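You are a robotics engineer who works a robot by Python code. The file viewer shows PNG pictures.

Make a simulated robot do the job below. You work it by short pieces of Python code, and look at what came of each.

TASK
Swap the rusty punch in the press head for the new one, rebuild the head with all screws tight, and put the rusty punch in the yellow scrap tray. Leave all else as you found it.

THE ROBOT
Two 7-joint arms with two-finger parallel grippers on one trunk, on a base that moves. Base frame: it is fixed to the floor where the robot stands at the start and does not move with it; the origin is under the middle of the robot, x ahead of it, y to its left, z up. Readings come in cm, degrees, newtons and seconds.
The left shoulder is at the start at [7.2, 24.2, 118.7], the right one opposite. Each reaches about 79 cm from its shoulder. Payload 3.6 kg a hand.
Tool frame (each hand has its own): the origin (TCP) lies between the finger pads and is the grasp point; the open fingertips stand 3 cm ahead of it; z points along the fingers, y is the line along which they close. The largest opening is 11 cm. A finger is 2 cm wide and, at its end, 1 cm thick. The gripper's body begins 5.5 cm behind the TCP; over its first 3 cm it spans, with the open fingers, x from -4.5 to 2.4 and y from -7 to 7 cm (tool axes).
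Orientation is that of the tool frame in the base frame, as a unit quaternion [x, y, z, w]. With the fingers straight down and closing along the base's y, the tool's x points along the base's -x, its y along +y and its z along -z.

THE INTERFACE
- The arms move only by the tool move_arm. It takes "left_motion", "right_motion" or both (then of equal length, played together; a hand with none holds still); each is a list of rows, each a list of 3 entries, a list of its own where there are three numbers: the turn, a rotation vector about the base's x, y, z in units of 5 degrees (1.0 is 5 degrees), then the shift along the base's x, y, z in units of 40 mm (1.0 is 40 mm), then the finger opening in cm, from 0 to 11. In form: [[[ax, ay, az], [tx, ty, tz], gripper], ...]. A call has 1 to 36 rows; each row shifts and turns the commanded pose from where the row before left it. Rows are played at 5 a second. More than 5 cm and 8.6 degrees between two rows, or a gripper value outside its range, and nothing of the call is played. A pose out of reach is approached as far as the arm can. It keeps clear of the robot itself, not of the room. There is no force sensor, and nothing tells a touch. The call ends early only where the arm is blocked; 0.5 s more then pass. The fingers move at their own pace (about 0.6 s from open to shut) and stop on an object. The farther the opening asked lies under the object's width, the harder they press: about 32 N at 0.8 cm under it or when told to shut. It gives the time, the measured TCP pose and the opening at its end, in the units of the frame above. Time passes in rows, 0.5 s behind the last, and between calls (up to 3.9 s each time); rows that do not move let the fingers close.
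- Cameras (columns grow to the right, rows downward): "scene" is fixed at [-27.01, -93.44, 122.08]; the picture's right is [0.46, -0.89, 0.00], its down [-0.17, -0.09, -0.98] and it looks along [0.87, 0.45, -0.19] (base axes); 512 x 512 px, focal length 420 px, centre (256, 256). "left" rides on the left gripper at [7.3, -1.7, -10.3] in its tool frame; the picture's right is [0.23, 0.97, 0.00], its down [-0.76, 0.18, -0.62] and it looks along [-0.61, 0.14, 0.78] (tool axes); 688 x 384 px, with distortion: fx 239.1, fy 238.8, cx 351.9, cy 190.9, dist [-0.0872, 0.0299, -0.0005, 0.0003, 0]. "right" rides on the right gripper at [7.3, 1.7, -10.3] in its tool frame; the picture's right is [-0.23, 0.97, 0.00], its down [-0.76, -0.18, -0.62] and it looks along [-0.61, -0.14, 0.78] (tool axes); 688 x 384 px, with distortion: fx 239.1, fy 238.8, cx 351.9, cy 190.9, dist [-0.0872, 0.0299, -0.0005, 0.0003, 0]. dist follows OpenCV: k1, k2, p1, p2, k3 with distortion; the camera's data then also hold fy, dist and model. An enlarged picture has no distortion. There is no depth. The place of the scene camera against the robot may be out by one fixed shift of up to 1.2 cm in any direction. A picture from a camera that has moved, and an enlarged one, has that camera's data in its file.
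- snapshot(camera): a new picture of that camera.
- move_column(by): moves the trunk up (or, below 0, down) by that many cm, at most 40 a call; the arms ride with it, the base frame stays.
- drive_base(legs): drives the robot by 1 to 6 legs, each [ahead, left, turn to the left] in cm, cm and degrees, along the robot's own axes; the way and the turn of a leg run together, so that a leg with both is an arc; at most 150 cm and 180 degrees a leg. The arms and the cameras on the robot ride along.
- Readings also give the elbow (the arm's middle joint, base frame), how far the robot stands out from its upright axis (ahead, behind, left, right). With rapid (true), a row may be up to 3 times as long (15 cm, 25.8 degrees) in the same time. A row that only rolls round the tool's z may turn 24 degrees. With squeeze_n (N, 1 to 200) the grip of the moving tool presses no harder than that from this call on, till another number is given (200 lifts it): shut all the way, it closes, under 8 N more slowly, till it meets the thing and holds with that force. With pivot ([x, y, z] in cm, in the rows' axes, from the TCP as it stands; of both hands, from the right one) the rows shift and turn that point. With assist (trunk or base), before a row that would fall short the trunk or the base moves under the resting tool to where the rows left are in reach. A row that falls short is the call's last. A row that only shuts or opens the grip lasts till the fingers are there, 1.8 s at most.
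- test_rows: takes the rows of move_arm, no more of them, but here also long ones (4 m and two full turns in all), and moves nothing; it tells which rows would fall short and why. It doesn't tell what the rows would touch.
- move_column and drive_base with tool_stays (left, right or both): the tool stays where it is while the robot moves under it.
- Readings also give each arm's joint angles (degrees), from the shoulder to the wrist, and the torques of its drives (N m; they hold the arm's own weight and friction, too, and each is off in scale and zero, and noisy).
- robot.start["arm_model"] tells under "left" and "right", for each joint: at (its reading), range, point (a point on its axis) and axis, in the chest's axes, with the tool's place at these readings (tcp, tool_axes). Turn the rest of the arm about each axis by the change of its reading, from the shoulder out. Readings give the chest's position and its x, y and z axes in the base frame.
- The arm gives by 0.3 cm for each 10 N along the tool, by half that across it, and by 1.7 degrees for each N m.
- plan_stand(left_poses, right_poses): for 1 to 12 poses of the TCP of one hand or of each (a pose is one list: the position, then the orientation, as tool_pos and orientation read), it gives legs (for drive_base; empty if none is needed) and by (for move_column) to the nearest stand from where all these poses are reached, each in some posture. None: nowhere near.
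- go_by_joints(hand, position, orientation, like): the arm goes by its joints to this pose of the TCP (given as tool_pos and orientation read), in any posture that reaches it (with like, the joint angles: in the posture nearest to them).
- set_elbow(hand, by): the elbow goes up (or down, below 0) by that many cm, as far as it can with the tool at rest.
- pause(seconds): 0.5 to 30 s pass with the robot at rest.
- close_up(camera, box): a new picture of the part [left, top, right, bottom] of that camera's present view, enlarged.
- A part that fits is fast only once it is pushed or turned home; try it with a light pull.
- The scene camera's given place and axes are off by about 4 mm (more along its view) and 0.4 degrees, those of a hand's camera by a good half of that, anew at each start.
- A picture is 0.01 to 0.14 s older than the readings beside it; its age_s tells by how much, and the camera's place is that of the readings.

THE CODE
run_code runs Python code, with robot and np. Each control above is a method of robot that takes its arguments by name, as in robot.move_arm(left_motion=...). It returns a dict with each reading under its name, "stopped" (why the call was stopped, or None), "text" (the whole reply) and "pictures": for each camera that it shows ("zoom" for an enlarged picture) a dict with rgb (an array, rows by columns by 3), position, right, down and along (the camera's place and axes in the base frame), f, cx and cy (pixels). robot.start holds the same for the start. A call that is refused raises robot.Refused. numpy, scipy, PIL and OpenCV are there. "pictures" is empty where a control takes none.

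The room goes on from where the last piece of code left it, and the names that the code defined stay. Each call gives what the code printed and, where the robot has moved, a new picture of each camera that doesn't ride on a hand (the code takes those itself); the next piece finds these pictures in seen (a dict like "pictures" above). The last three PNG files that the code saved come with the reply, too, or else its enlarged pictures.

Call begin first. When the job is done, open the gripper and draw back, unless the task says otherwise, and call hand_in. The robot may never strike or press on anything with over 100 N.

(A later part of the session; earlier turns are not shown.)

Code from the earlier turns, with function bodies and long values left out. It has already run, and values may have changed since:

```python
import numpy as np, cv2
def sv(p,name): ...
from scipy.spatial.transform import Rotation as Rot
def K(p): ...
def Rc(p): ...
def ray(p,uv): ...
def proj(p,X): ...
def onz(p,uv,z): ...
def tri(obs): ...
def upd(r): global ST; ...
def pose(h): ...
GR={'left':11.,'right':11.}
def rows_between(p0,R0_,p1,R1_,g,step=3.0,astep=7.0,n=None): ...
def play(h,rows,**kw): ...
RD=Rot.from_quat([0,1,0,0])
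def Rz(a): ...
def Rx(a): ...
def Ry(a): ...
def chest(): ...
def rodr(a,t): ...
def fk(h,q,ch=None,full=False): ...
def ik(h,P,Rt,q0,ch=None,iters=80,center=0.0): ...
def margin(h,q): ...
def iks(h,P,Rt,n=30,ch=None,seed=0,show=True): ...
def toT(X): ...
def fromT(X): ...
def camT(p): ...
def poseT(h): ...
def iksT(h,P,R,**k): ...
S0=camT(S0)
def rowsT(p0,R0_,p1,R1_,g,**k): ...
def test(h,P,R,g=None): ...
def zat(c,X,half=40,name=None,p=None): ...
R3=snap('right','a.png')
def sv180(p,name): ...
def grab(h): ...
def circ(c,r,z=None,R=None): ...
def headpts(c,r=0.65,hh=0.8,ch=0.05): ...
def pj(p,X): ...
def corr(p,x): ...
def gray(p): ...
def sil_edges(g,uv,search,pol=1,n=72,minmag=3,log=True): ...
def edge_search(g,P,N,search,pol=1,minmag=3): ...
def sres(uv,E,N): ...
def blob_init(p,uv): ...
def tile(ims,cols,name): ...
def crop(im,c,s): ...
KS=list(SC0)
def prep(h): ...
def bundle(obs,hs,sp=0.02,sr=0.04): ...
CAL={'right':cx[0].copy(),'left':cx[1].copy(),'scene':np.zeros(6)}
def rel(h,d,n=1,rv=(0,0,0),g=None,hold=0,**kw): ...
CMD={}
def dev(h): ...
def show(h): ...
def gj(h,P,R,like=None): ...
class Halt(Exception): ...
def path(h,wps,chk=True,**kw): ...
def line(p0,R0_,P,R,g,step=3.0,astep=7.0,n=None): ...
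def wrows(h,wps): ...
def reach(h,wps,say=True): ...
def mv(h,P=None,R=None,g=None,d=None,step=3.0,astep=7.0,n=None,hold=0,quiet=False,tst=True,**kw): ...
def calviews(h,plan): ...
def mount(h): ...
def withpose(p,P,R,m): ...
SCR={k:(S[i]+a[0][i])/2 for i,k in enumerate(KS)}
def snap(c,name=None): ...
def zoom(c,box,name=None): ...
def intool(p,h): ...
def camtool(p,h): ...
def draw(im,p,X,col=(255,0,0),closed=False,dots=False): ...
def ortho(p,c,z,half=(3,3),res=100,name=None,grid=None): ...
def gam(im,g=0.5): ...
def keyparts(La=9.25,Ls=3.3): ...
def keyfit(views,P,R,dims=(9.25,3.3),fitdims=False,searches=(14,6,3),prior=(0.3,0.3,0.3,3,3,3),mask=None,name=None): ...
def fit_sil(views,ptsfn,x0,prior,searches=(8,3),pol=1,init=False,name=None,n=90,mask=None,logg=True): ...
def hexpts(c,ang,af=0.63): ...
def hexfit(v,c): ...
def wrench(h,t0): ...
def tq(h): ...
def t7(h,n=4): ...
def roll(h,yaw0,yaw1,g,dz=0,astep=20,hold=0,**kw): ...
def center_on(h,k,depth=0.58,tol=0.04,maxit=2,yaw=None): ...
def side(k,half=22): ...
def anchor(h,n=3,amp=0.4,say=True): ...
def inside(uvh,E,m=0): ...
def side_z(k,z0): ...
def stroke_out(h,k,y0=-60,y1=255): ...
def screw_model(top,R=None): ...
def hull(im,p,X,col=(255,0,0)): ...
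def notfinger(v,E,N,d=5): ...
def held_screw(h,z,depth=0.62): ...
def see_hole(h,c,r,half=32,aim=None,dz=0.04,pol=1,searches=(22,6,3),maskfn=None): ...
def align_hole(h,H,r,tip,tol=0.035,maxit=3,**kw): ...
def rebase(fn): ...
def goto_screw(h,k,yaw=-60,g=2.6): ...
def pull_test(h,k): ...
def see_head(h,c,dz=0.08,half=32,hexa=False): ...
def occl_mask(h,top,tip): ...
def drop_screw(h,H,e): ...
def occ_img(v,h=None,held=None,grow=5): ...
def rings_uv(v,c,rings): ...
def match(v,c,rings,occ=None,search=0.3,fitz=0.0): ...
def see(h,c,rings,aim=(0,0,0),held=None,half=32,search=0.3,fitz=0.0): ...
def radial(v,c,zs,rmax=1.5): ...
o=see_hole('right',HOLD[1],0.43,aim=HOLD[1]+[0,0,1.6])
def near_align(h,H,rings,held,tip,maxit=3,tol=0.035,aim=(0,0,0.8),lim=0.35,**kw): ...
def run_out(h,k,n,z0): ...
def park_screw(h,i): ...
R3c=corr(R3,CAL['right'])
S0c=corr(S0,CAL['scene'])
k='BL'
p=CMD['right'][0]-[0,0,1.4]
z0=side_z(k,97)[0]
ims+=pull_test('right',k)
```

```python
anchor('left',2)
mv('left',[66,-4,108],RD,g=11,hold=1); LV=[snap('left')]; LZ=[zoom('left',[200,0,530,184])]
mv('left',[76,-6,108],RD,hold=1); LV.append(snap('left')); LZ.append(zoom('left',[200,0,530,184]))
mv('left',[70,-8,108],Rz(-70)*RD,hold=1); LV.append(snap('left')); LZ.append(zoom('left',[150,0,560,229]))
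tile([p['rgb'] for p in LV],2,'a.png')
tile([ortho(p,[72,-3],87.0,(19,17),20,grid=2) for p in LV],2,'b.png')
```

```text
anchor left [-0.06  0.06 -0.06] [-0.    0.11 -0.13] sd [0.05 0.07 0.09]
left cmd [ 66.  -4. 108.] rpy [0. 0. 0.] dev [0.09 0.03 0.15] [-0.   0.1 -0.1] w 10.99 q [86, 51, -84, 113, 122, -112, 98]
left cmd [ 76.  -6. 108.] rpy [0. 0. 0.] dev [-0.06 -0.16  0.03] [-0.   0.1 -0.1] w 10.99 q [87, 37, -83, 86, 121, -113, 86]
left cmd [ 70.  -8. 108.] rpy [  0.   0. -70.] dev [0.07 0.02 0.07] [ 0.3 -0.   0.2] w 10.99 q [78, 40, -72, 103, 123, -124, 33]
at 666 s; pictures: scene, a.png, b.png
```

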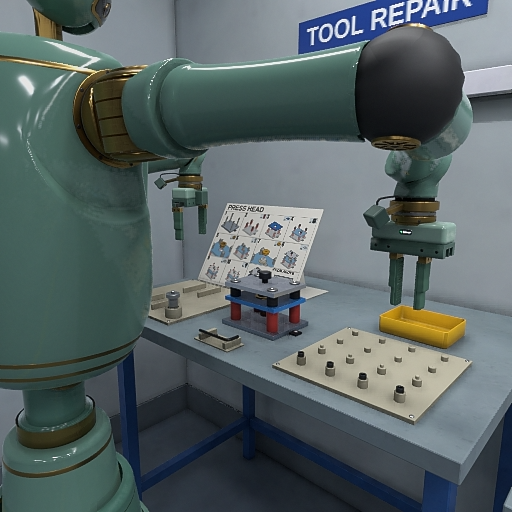

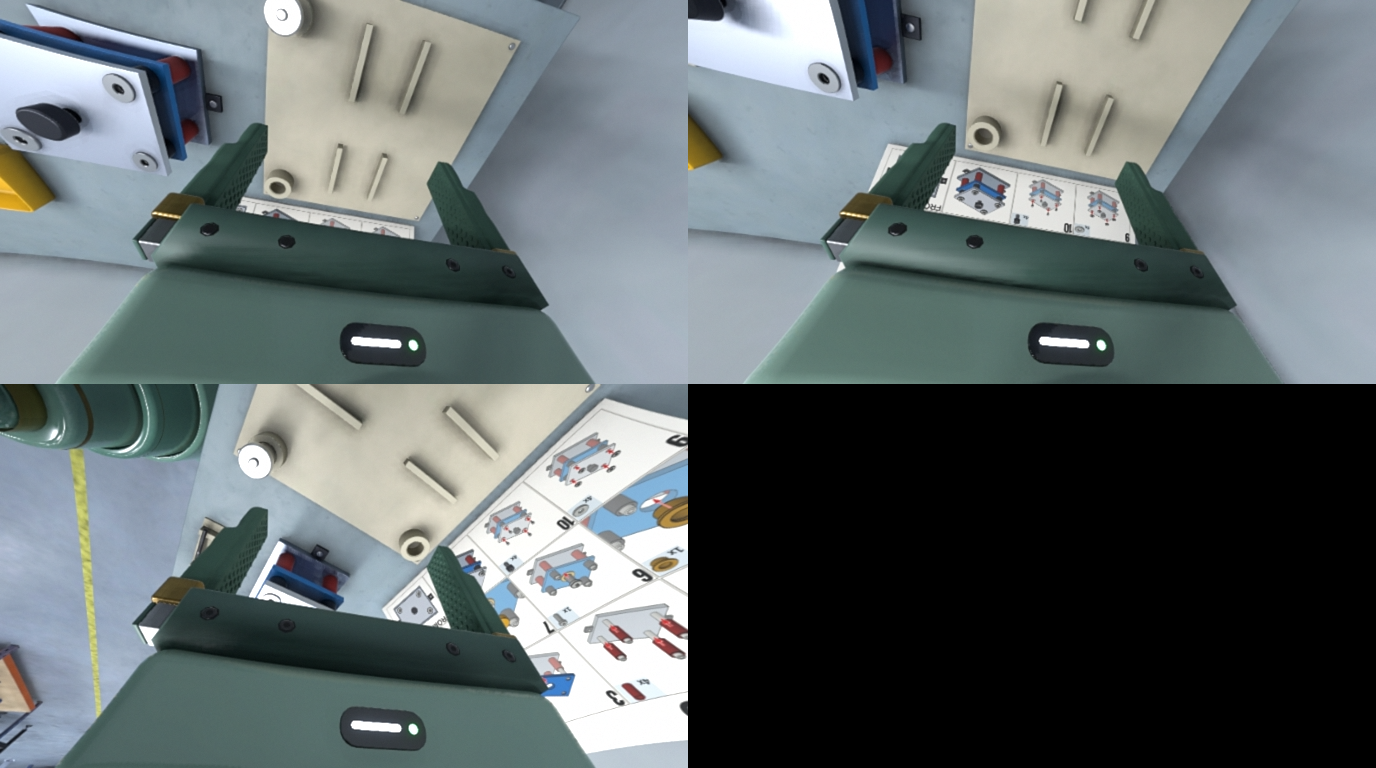

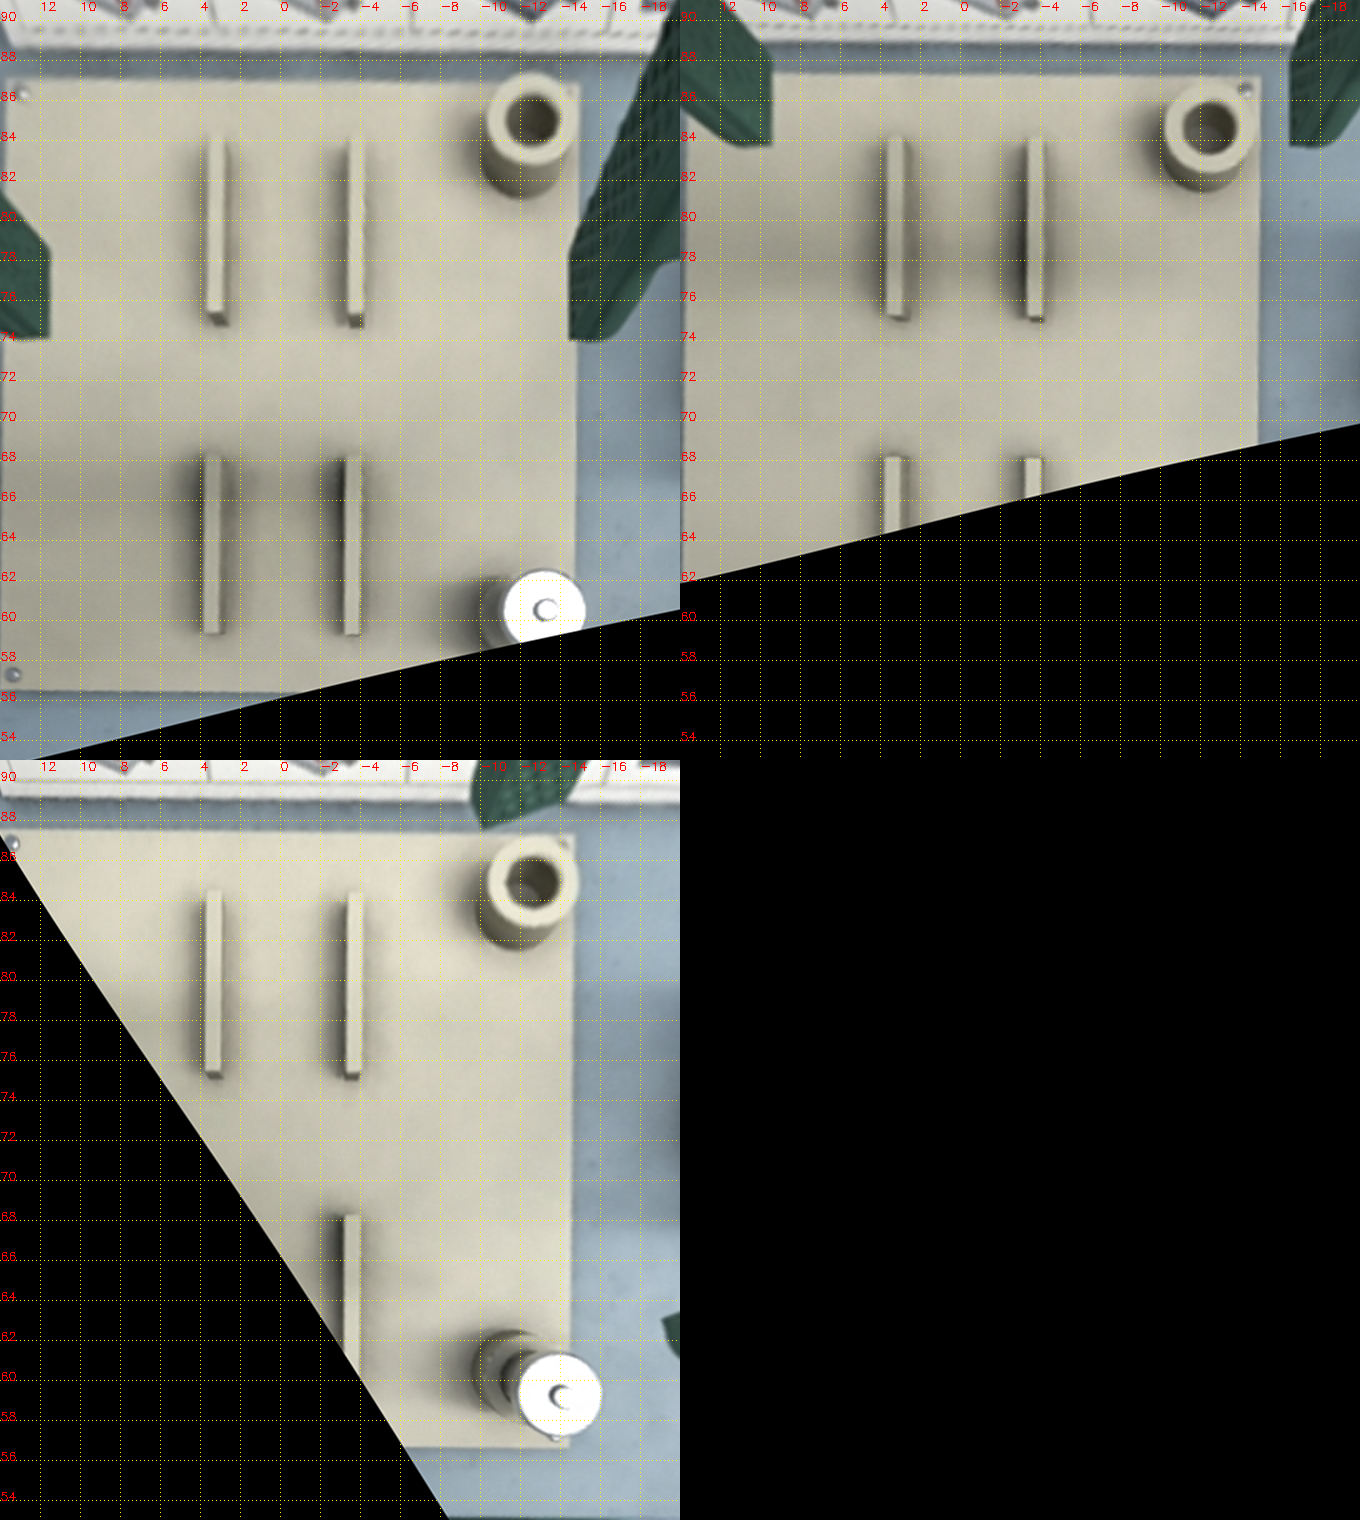

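```python
mv('right',[62,-62,108],RD,quiet=True)
PC=np.mean([SCR[k] for k in KS],0); print(PC)
mv('left',[PC[0],PC[1],108],Rz(-50)*RD,g=5.5,hold=1); kv=[zat('left',[*PC[:2],98],40)]
mv('left',[PC[0],PC[1],106],RD,g=11,hold=1); kv.append(zat('left',[*PC[:2],98],40)); P0full=zoom('left',[230,0,490,145]); P0=snap('left')
kv.append(zat('scene',[*PC[:2],98],22))
def knob(x): return np.vstack([circ(x[:3],x[3]-0.15),circ(x[:3],x[3],x[2]-0.15),circ(x[:3],x[3],x[2]-x[4])])
x,q,ims=fit_sil(kv,knob,[PC[0],PC[1],98.9,1.5,1.4],[.3,.3,.3,.2,.3],searches=(20,10,5,3),mask=lambda vi,v,j,E,N:notfinger(v,E,N)); print(x.round(2),q); KNOB=x
tile(ims+[P0['rgb']],2,'a.png')
ortho(P0,PC,95.9,(7.5,9.5),60,'b.png',grid=1)
```

```text
[ 72.9828011  -32.15654563  96.98231688]
left cmd [ 72.98 -32.16 108.  ] rpy [  0.   0. -50.] dev [-0.12  0.    0.23] [-0.2  0.2  0.1] w 5.52 q [86, -2, -81, 66, 118, -117, 56]
left cmd [ 72.98 -32.16 106.  ] rpy [0. 0. 0.] dev [-0.02 -0.04  0.1 ] [ 0.  -0.1  0.4] w 10.98 q [88, -2, -89, 65, 118, -108, 102]
[ 72.99 -32.24  98.73   1.57   1.54] (196, 0.55)
at 672 s; pictures: scene, a.png, b.png
```

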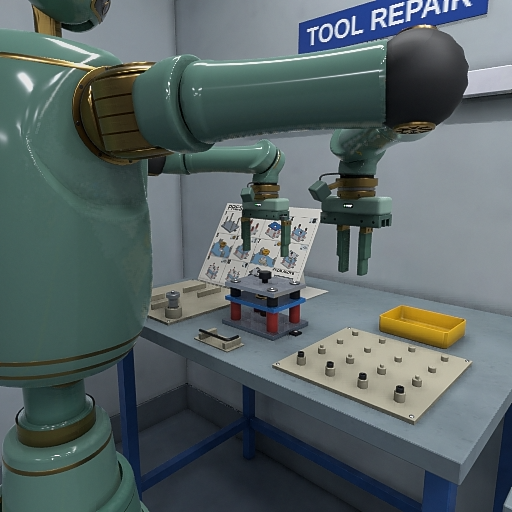

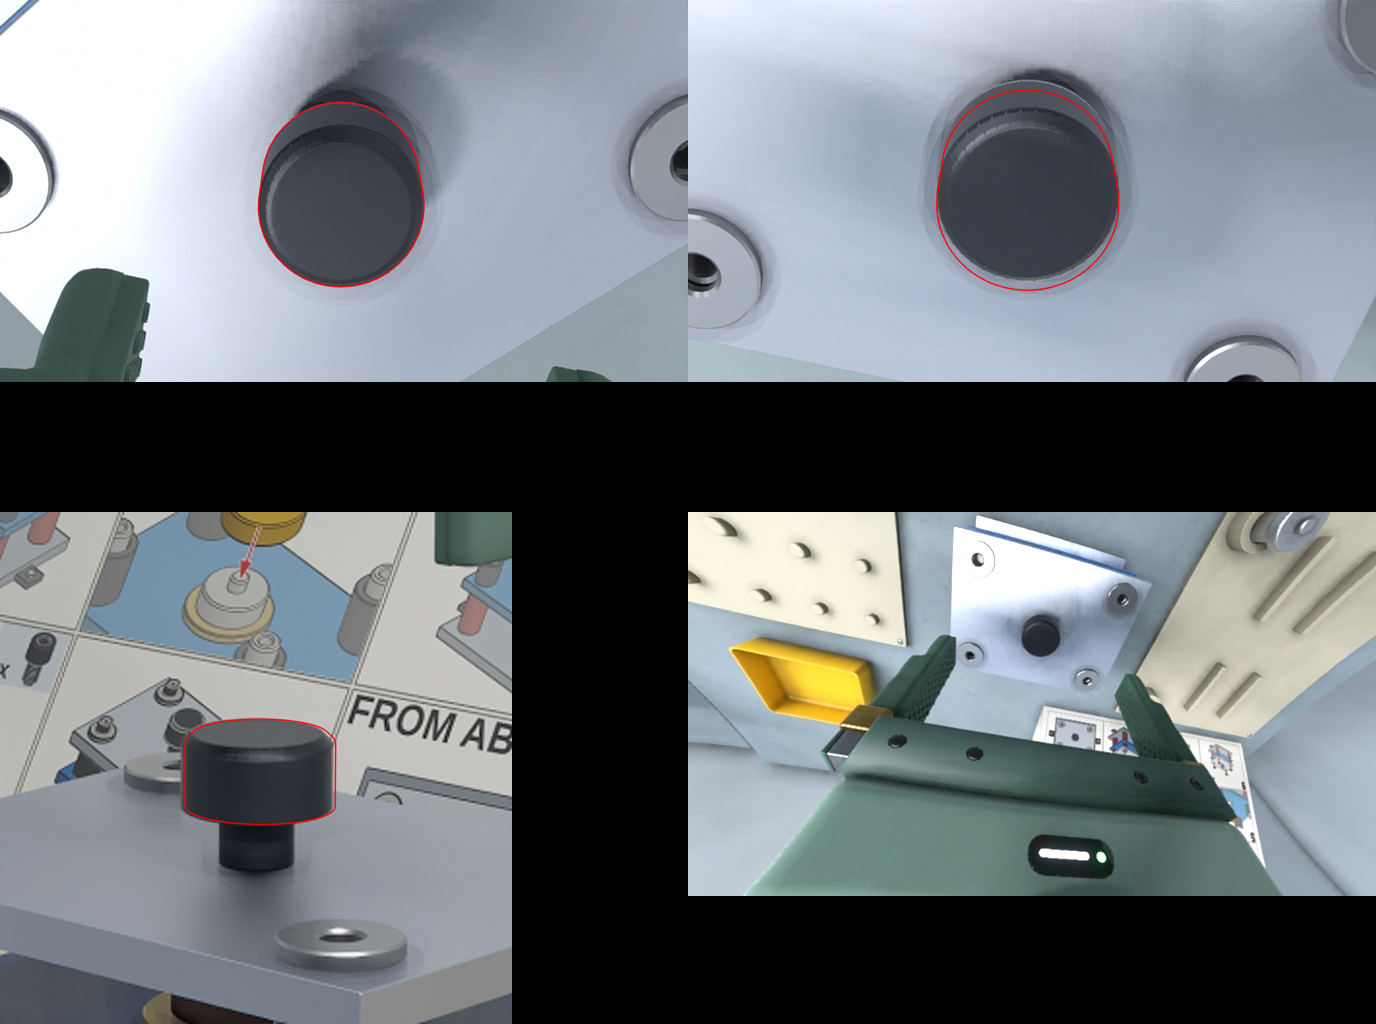

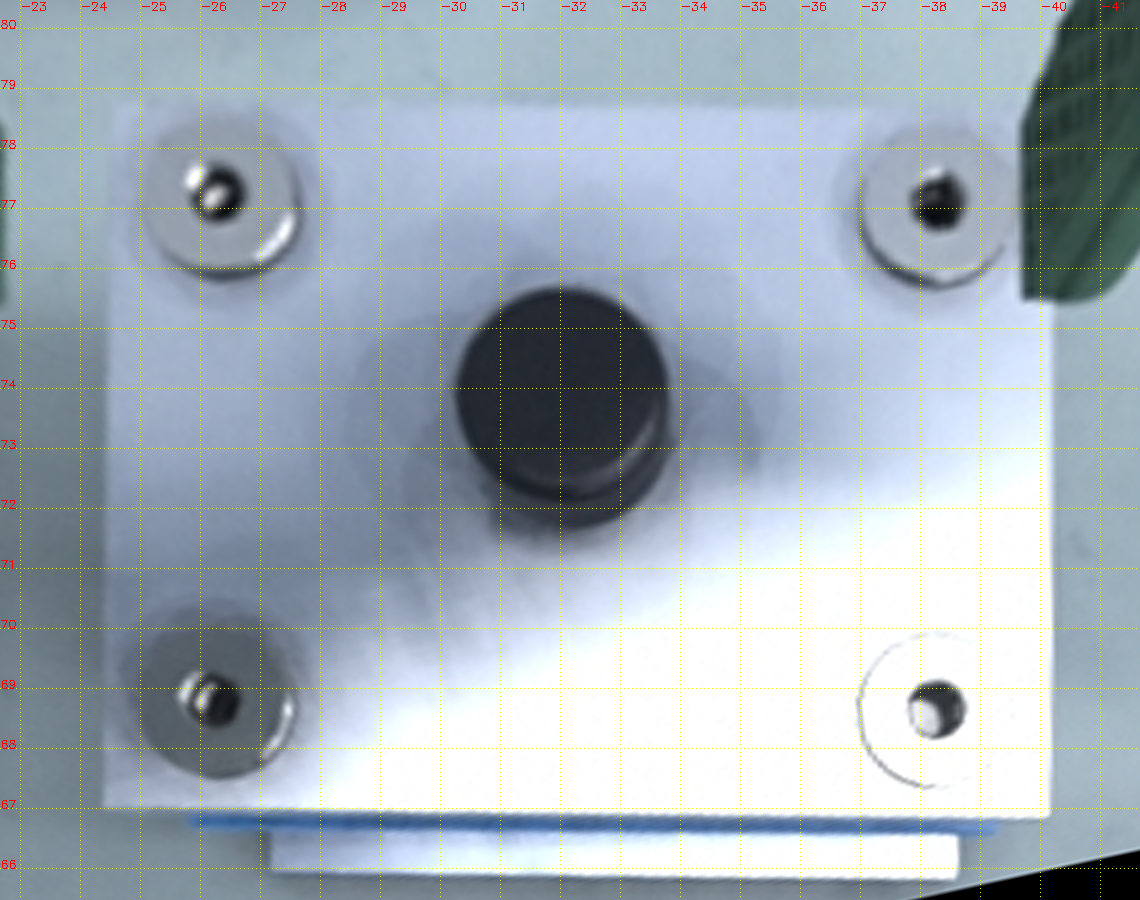

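```python
KN=np.array([PC[0],PC[1],98.75])
def see_knob(h,c):
    z=zat(h,np.array(c)-[0,0,0.5],40)
    def mask(vi,v,j,E,N):
        up=pj(v,c)[0]-pj(v,np.array(c)-[0,0,0.8])[0]; up/=np.linalg.norm(up); return notfinger(v,E,N)&(N@up>-0.6)
    x,q,ims=fit_sil([z],lambda x:knob(np.r_[x,1.59,1.55]),c,[.4,.4,.04],searches=(20,8,3),mask=mask)
    P,R=camtool(z,h); return dict(x=x,q=q,im=ims[0],z=z,rel=x-P,P=P,R=R)
mv('left',[PC[0],PC[1],102.6],RD,g=4.8,hold=1); ims=[]
for zt in (-1.9,-1.1,-1.1):
    o=see_knob('left',KN); e=o['rel']-[0,0,zt]; print(o['q'],o['x'].round(2),e.round(2)); ims.append(o['im'])
    assert o['q'][1]>0.5 and np.hypot(*e[:2])<0.5
    mv('left',d=e,step=0.7,hold=1,quiet=True,tst=False)
o=see_knob('left',KN); print(o['q'],o['rel'].round(2)); ims.append(o['im']); tile(ims,2,'a.png'); show('left')
```

```text
left cmd [ 72.98 -32.16 102.6 ] rpy [0. 0. 0.] dev [-0.1  -0.05  0.11] [ 0.  -0.1  0.3] w 4.77 q [84, -2, -90, 64, 114, -104, 100]
(63, 0.41) [ 72.85 -32.28  98.72] [-0.18 -0.13 -2.06]
Traceback (most recent call last):
  File "code61", line 12, in <module>
    assert o['q'][1]>0.5 and np.hypot(*e[:2])<0.5
           ^^^^^^^^^^^^^^^^^^^^^^^^^^^^^^^^^^^^^^
AssertionError
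at 672 s; pictures: scene, 1387_zoom.png
```

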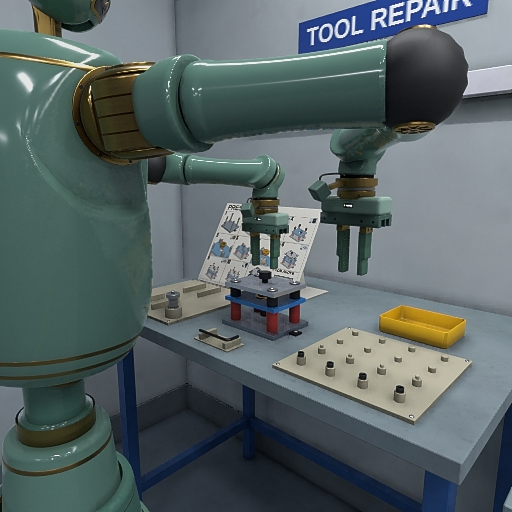

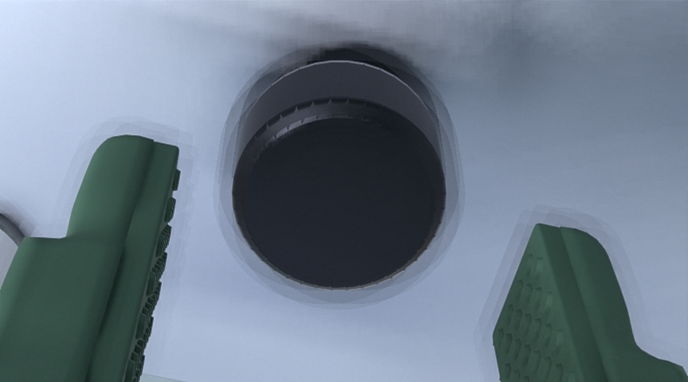

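```python
z=o['z']
def knob2(x): return np.vstack([circ(x[:3],x[3]-x[5]),circ(x[:3],x[3],x[2]-x[5]),circ(x[:3],x[3],x[2]-x[4])])
def kmask(c):
    def mask(vi,v,j,E,N):
        up=pj(v,c)[0]-pj(v,np.array(c)-[0,0,0.8])[0]; up/=np.linalg.norm(up); return notfinger(v,E,N)&(N@up>-0.6)
    return mask
x,q,ims=fit_sil([z],knob2,[*o['x'],1.6,1.55,0.2],[.3,.3,.04,.05,.1,.1],searches=(8,4,3),mask=kmask(KN)); print(x.round(3),q)
tile([o['im']]+ims,2,'a.png')
```

```text
[ 72.956 -32.24   98.719   1.568   1.518   0.242] (63, 0.73)
at 672 s; pictures: a.png
```

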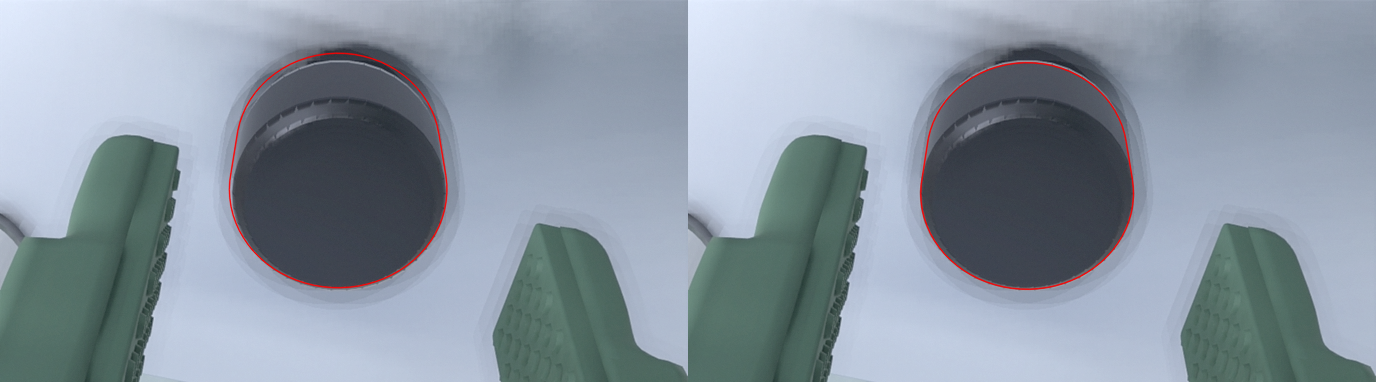

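```python
def see_knob(h,c):
    z=zat(h,np.array(c)-[0,0,0.5],40)
    x,q,ims=fit_sil([z],lambda x:knob2(np.r_[x,1.568,1.52,0.24]),c,[.4,.4,.04],searches=(20,8,3),mask=kmask(c))
    P,R=camtool(z,h); return dict(x=x,q=q,im=ims[0],z=z,rel=x-P,P=P,R=R)
KN[2]=98.72; ims=[]
for zt in (-1.9,-1.1,-1.1):
    o=see_knob('left',KN); e=o['rel']-[0,0,zt]; print(o['q'],o['x'].round(2),e.round(2)); ims.append(o['im'])
    assert o['q'][1]>0.45 and np.hypot(*e[:2])<0.5
    mv('left',d=e,step=0.7,hold=1,quiet=True,tst=False)
o=see_knob('left',KN); print(o['q'],o['rel'].round(2)); ims.append(o['im']); tile(ims,2,'a.png'); show('left'); tL0=tq('left')
mv('left',g=0,hold=4); print(wrench('left',tL0)); PLATE_GRIP=CMD['left']; s0=zat('scene',[*PC[:2],95],45)['rgb']
mv('left',d=[0,0,0.4],step=0.2,hold=1); print(wrench('left',tL0)); s1=zat('scene',[*PC[:2],95],45)['rgb']; tile([s0,s1],2,'b.png')
```

```text
(63, 0.73) [ 72.95 -32.24  98.72] [-0.08 -0.09 -2.05]
(65, 0.77) [ 72.93 -32.12  98.74] [ 0.09 -0.01 -0.77]
(65, 0.71) [ 72.97 -32.19  98.76] [-0.03  0.01 -0.01]
(65, 0.72) [-0.01  0.03 -1.14]
left cmd [ 72.96 -32.25  99.76] rpy [0. 0. 0.] dev [-0.03  0.03  0.23] [0.  0.  0.2] w 4.77 q [81, -3, -90, 62, 110, -102, 97]
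left cmd [ 72.96 -32.25  99.76] rpy [0. 0. 0.] dev [-0.04 -0.    0.2 ] [0.  0.  0.3] w 3.16 q [81, -3, -90, 62, 110, -102, 97]
[ 4.2  -3.7  -1.6   0.96  0.91  0.13]
left cmd [ 72.96 -32.25 100.16] rpy [0. 0. 0.] dev [ 0.06 -0.04 -0.19] [0.1 0.1 0.3] w 3.16 q [81, -3, -90, 62, 110, -102, 97]
[ 5.   -3.8   7.1   0.67  0.8  -0.11]
at 677 s; pictures: scene, a.png, b.png
```

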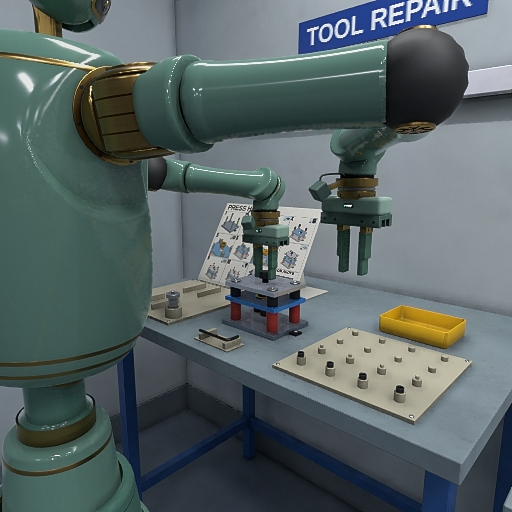

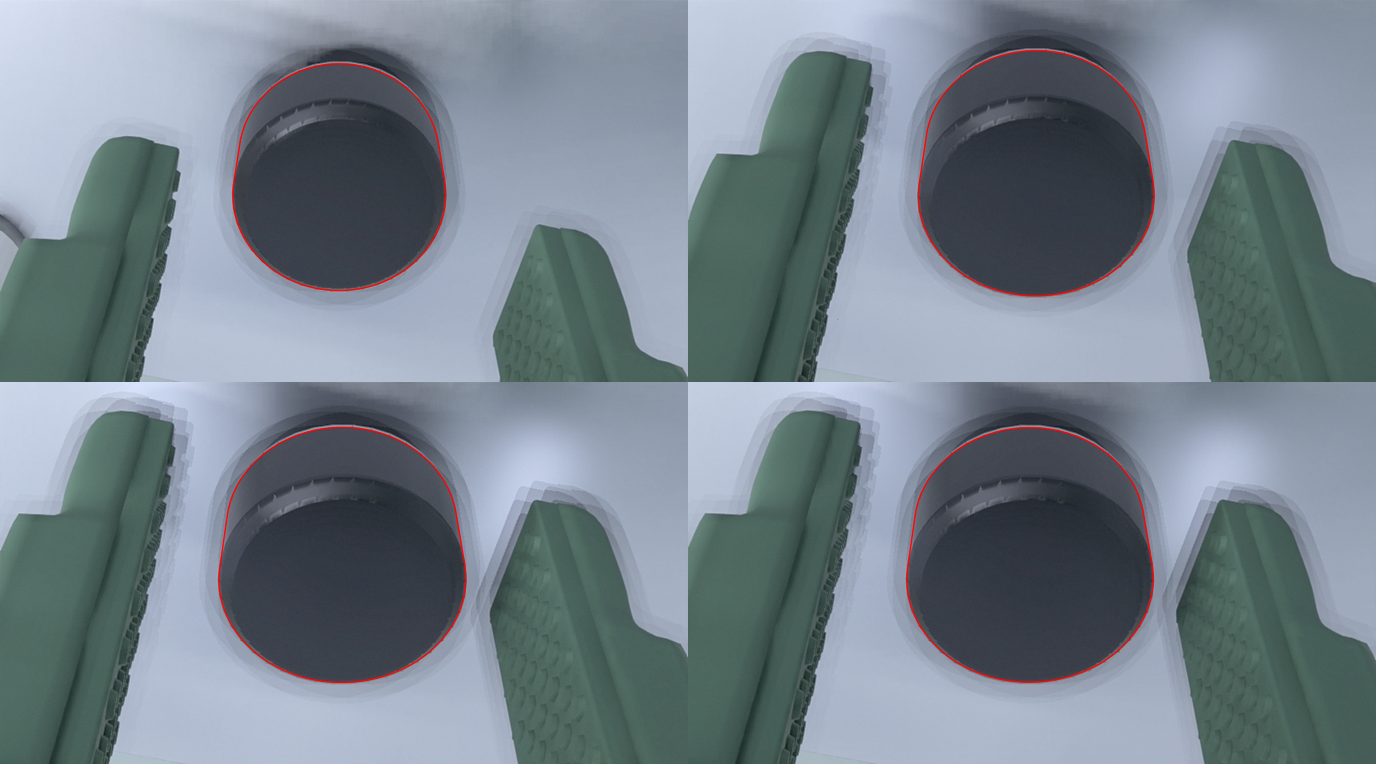

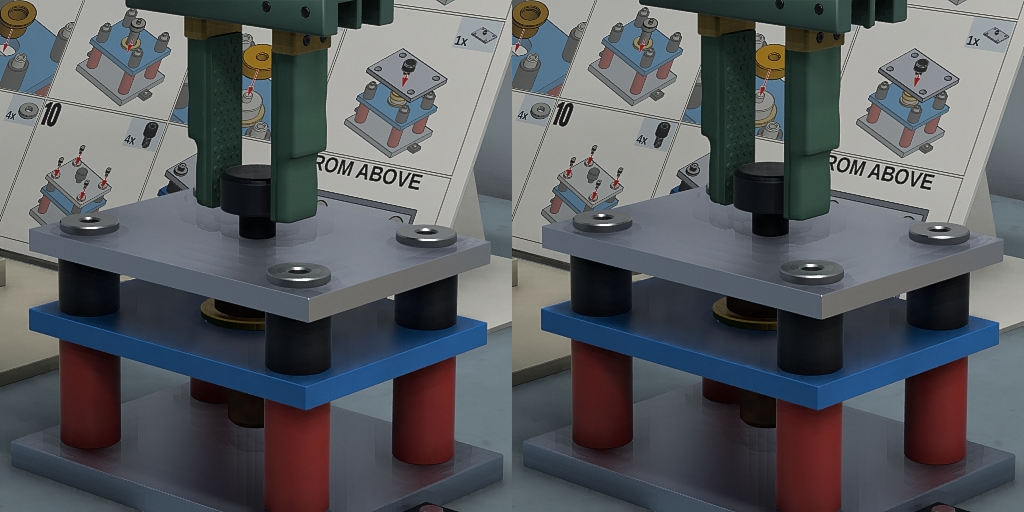

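```python
ims=[]; PREF=[]
for dz in (0.4,0.5,0.7,1.5):
    mv('left',d=[0,0,dz],step=0.2,hold=1); w=wrench('left',tL0); print(w)
    s=zat('scene',[*PC[:2],95],45); ims.append(s['rgb']); PREF.append(dict(cmd=CMD['left'],scene=s,full=snap('left')))
    if w[2]>22: break
tile(ims,2,'a.png'); sv(PREF[-1]['full'],'b.png')
```

```text
left cmd [ 72.96 -32.25 100.56] rpy [0. 0. 0.] dev [ 0.02 -0.04 -0.23] [0.1 0.  0.3] w 3.16 q [82, -3, -90, 62, 111, -102, 98]
[ 3.   -3.4   8.    0.3   0.54 -0.02]
left cmd [ 72.96 -32.25 101.06] rpy [0. 0. 0.] dev [ 0.03 -0.06 -0.11] [0.  0.  0.2] w 3.16 q [82, -3, -90, 62, 111, -103, 98]
[ 1.8  -0.9   7.4   0.2   0.37 -0.01]
left cmd [ 72.96 -32.25 101.76] rpy [0. 0. 0.] dev [-0.04 -0.    0.08] [0.  0.  0.3] w 3.16 q [83, -3, -90, 63, 112, -104, 99]
[ 4.2  -3.3   7.6   0.67  0.82  0.  ]
left cmd [ 72.96 -32.25 103.26] rpy [0. 0. 0.] dev [ 0.01 -0.05  0.06] [0.  0.  0.3] w 3.16 q [85, -3, -89, 64, 114, -105, 100]
[ 2.8  -2.    7.1   0.32  0.44  0.02]
at 682 s; pictures: scene, a.png, b.png
```

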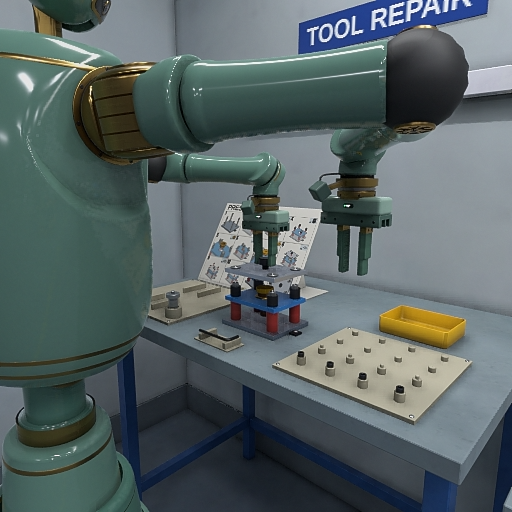

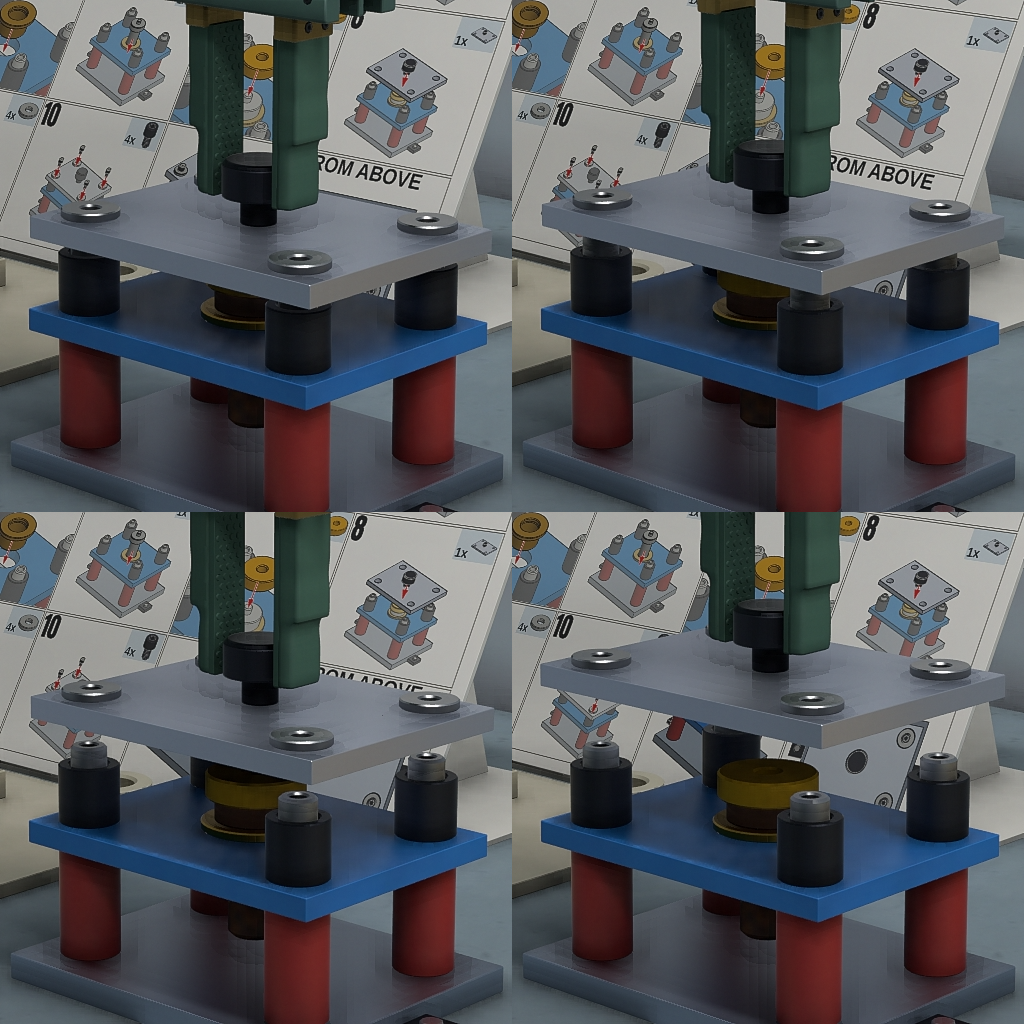

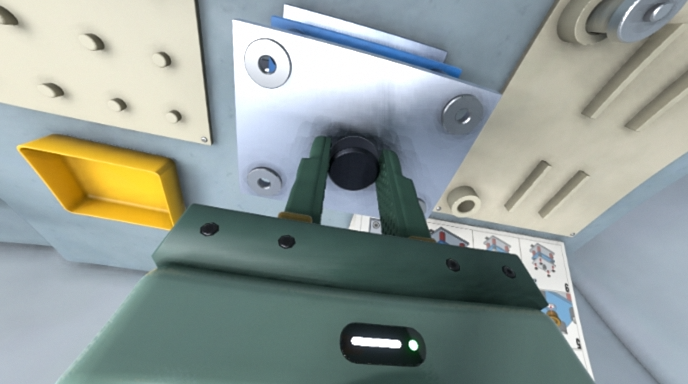

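```python
def smooth(h,P,R=None,vmax=1.2,hold=1,g=None,**kw):
    p0,R0_=CMD[h]; P=np.array(P,float); R=R0_ if R is None else R; g=GR[h] if g is None else g
    rv=(R*R0_.inv()).as_rotvec(); L=max(np.linalg.norm(P-p0),np.degrees(np.linalg.norm(rv))/4)
    n=int(min(36-hold,max(3,np.ceil(L/vmax*1.57)))); s=(1-np.cos(np.pi*np.arange(1,n+1)/n))/2
    w=[(p0+(P-p0)*t,Rot.from_rotvec(rv*t)*R0_,g) for t in s]
    assert reach(h,w); path(h,w+[w[-1]]*hold,**kw)
smooth('left',[*CMD['left'][0][:2],104.5])
smooth('left',[63.8,0.6,104.5],vmax=2.0); show('left')
smooth('left',[63.8,0.6,93.2],vmax=1.2); show('left'); t0=tq('left')
a1=zat('scene',[63.8,-3,89],40); tile([a1['rgb'],snap('left')['rgb']],2,'a.png')
```

```text
left cmd [ 63.8   0.6 104.5] rpy [0. 0. 0.] dev [-0.04 -0.01  0.02] [0.  0.  0.2] w 3.16 q [82, 61, -87, 118, 114, -104, 90]
left cmd [63.8  0.6 93.2] rpy [0. 0. 0.] dev [ 0.09 -0.07 -0.09] [0.  0.  0.3] w 3.16 q [67, 56, -89, 109, 95, -90, 82]
at 692 s; pictures: scene, a.png
```

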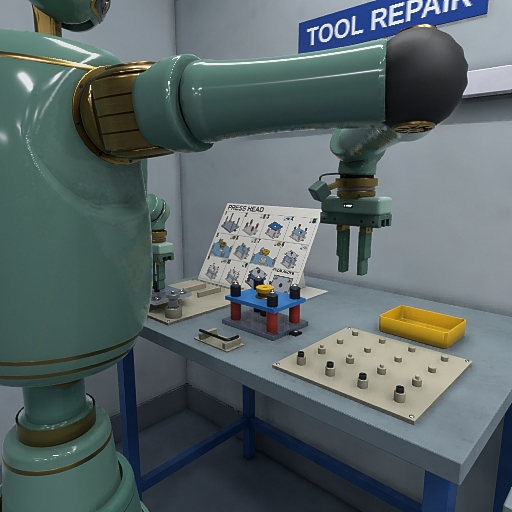

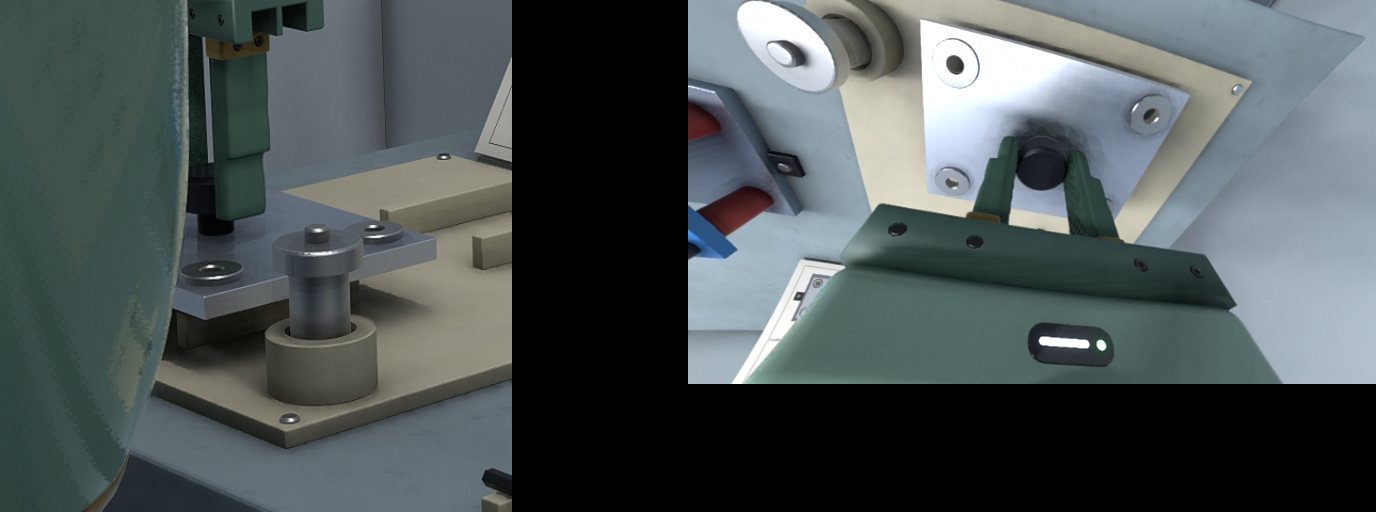

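```python
mv('left',d=[0,0,-0.5],step=0.25,hold=1,quiet=True); t0=tq('left')
for i in range(9):
    mv('left',d=[0,0,-0.15],hold=1,quiet=True); w=wrench('left',t0); print(CMD['left'][0][2].round(2),w,dev('left')[0].round(2))
    if w[2]<-5.5: break
zat('scene',[63.8,-3,89],40,'a.png')
```

```text
92.55 [ 1.3  -0.2  -1.5  -0.01  0.18 -0.08] [-0.05 -0.05  0.07]
92.4 [ 1.4   0.4  -1.2  -0.14  0.33 -0.1 ] [-0.03 -0.07  0.08]
92.25 [ 0.9   0.5  -2.3   0.06  0.46 -0.04] [0.01 0.18 0.3 ]
92.1 [-1.2  -1.5  -8.6   0.23 -0.24  0.14] [0.   0.16 0.45]
at 695 s; pictures: scene, a.png
```

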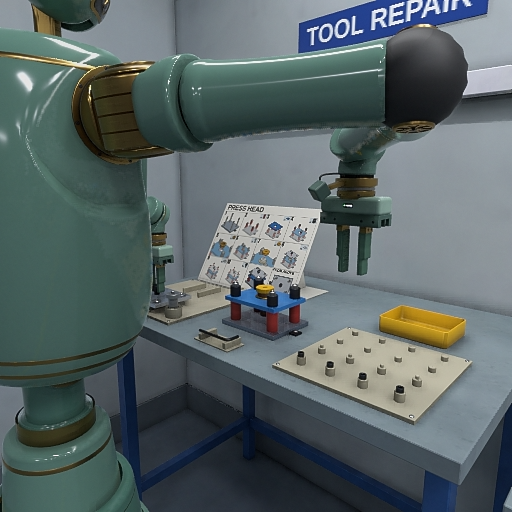

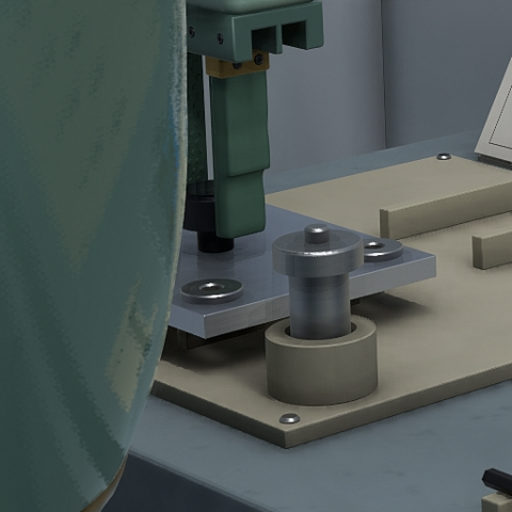

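```python
PLATE_PARK=(poseT('left')[0],CMD['left'])
mv('left',g=4.8,hold=3); mv('left',d=[0,0,4],step=0.8,hold=1); o=see_knob('left',np.array([63.8,0.65,91.3])); print(o['q'],o['x'].round(2)); KN2=o['x']
mv('left',[62,2,110],RD,quiet=True); anchor('left',2)
mv('right',[PC[0]-1,PC[1],106],Rz(50)*RD,g=11,hold=1); anchor('right',2); CV=[zat('right',[*PC[:2],94],40)]; F1=snap('right')
mv('right',[PC[0]-1,PC[1],104],RD,hold=1); CV.append(zat('right',[*PC[:2],94],40)); F2=snap('right'); OPEN0=zoom('right',[220,0,500,156])
CV.append(zat('scene',[*PC[:2],93],24))
tile([c['rgb'] for c in CV]+[OPEN0['rgb']],2,'a.png')
```

```text
left cmd [63.8  0.6 92.1] rpy [0. 0. 0.] dev [-0.13 -0.1   0.09] [0.  0.  0.3] w 4.73 q [66, 56, -89, 108, 94, -88, 81]
left cmd [63.8  0.6 96.1] rpy [0. 0. 0.] dev [ 0.   -0.12  0.09] [0.  0.  0.3] w 4.73 q [71, 58, -88, 112, 100, -94, 84]
(57, 0.75) [63.94  0.63 91.32]
anchor left [-0.04 -0.04  0.08] [ 0.   -0.06  0.27] sd [0.07 0.06 0.09]
right cmd [ 71.98 -32.16 106.  ] rpy [ 0.  0. 50.] dev [ 0.09 -0.07 -0.04] [ 0.3  0.  -0.1] w 10.98 q [94, 18, -98, 86, 121, -98, 49]
anchor right [ 0.07 -0.01  0.01] [ 0.29  0.1  -0.14] sd [0.08 0.06 0.06]
right cmd [ 71.98 -32.16 104.  ] rpy [-0.  0. -0.] dev [-0.12 -0.08 -0.01] [-0.2  0.1  0.1] w 10.98 q [97, 16, -106, 86, 121, -90, 95]
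at 709 s; pictures: scene, a.png
```

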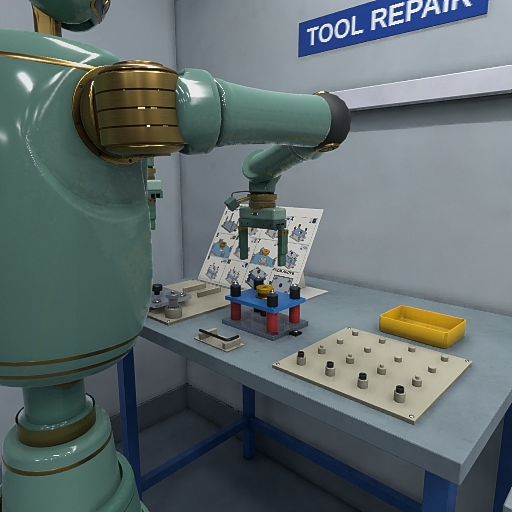

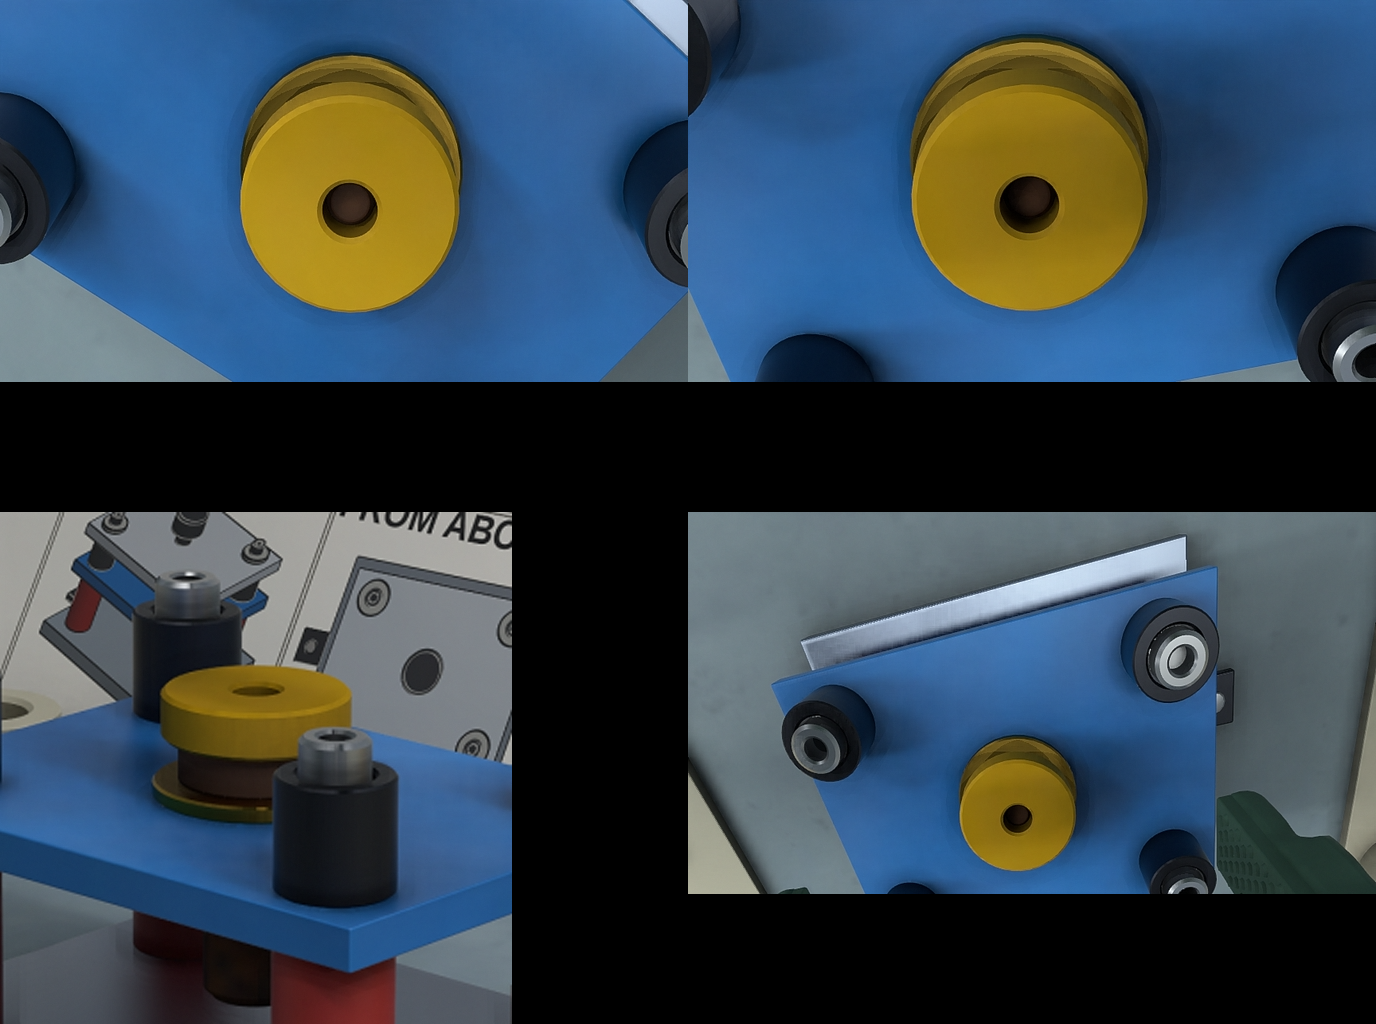

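```python
def yel(v):
    q=dict(v); c=v['rgb'].astype(float); y=np.clip(200-(c[...,0]-c[...,2])*1.0,0,255); q['rgb']=np.dstack([y]*3).astype(np.uint8); return q
def disc(c,r,hh,ch=0.1): return np.vstack([circ(c,r-ch),circ(c,r,c[2]-ch),circ(c,r,c[2]-hh+ch),circ(c,r-ch,c[2]-hh)])
print(tri([(CV[0],(350,210)),(CV[1],(1029-688,206)),(CV[2],(256,690-512))]))
def m_(vi,v,j,E,N): return (N[:,1]>0.05) if vi<2 else ((N[:,1]<0.3)|(N[:,0]<-0.1)&(E[:,1]<245))
x,q,ims=fit_sil(CV,lambda x:disc(x[:3],x[3],1.2),[PC[0],PC[1],94.7,2.1],[.3,.3,.3,.2],searches=(14,6,3),pol=0,mask=m_); print(x.round(3),q); COL=x[:3]
for v in CV[:2]:
    x,q,im=fit_sil([v],lambda x:disc(x[:3],2.1,1.2),COL,[.3,.3,.03],searches=(10,4),pol=0,mask=lambda vi,v,j,E,N:N[:,1]>0.05); print(x.round(3),q)
    radial(v,x,np.arange(-0.3,0.15,0.02),2.3)
v=CV[2]
def zon(v,uv,c):
    d=ray(v,uv); t=((np.array(c)[:2]-v['position'][:2])@d[:2])/(d[:2]@d[:2]); return (v['position']+d*t).round(2)
for n,uv in dict(colTopL=(161,690-512),colBotL=(161,737-512),headBotL=(178,782-512),flTopL=(152,785-512),flBotL=(152,797-512),tipL=(204,990-512)).items(): print(n,zon(v,uv,COL))
print('post top',zon(v,(335,737-512),SCR['FR']),'L',zon(v,(298,745-512),SCR['FR']),'spacer top',zon(v,(272,775-512),SCR['FR']),'bot',zon(v,(272,888-512),SCR['FR']))
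tile(ims,2,'a.png')
```

```text
(array([ 72.88, -32.16,  94.87]), array([0.07, 0.06, 0.07]))
[ 72.94  -32.125  94.914   2.146] (132, 0.54)
[ 73.001 -32.079  94.92 ] (41, 0.66)
[(np.float64(0.52), np.float64(-0.3), np.float64(2.75)), (np.float64(0.59), np.float64(-0.3), np.float64(2.74)), (np.float64(2.155), np.float64(-0.3), np.float64(1.87)), (np.float64(2.215), np.float64(-0.26), np.float64(1.19)), (np.float64(0.255), np.float64(-0.3), np.float64(1.13)), (np.float64(0.365), np.float64(-0.3), np.float64(0.84)), (np.float64(2.29), np.float64(0.14), np.float64(0.82)), (np.float64(0.43), np.float64(-0.3), np.float64(0.73))]
[ 72.878 -32.233  94.922] (39, 0.64)
[(np.float64(0.525), np.float64(-0.28), np.float64(2.75)), (np.float64(0.615), np.float64(-0.12), np.float64(2.69)), (np.float64(0.585), np.float64(-0.3), np.float64(2.61)), (np.float64(2.165), np.float64(-0.28), np.float64(1.6)), (np.float64(2.125), np.float64(-0.16), np.float64(1.53)), (np.float64(2.225), np.float64(-0.2), np.float64(1.13)), (np.float64(0.425), np.float64(-0.3), np.float64(1.05)), (np.float64(2.28), np.float64(0.04), np.float64(0.79))]
colTopL [ 71.52 -30.54  94.85]
colBotL [ 71.52 -30.54  93.74]
headBotL [ 71.79 -30.83  92.67]
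flTopL [ 71.38 -30.39  92.6 ]
flBotL [ 71.38 -30.39  92.31]
tipL [ 72.2  -31.28  87.65]
post top [ 68.7  -38.06  95.76] L [ 68.19 -37.46  95.57] spacer top [ 67.83 -37.04  94.91] bot [ 67.84 -37.05  92.39]
at 709 s; pictures: a.png
```

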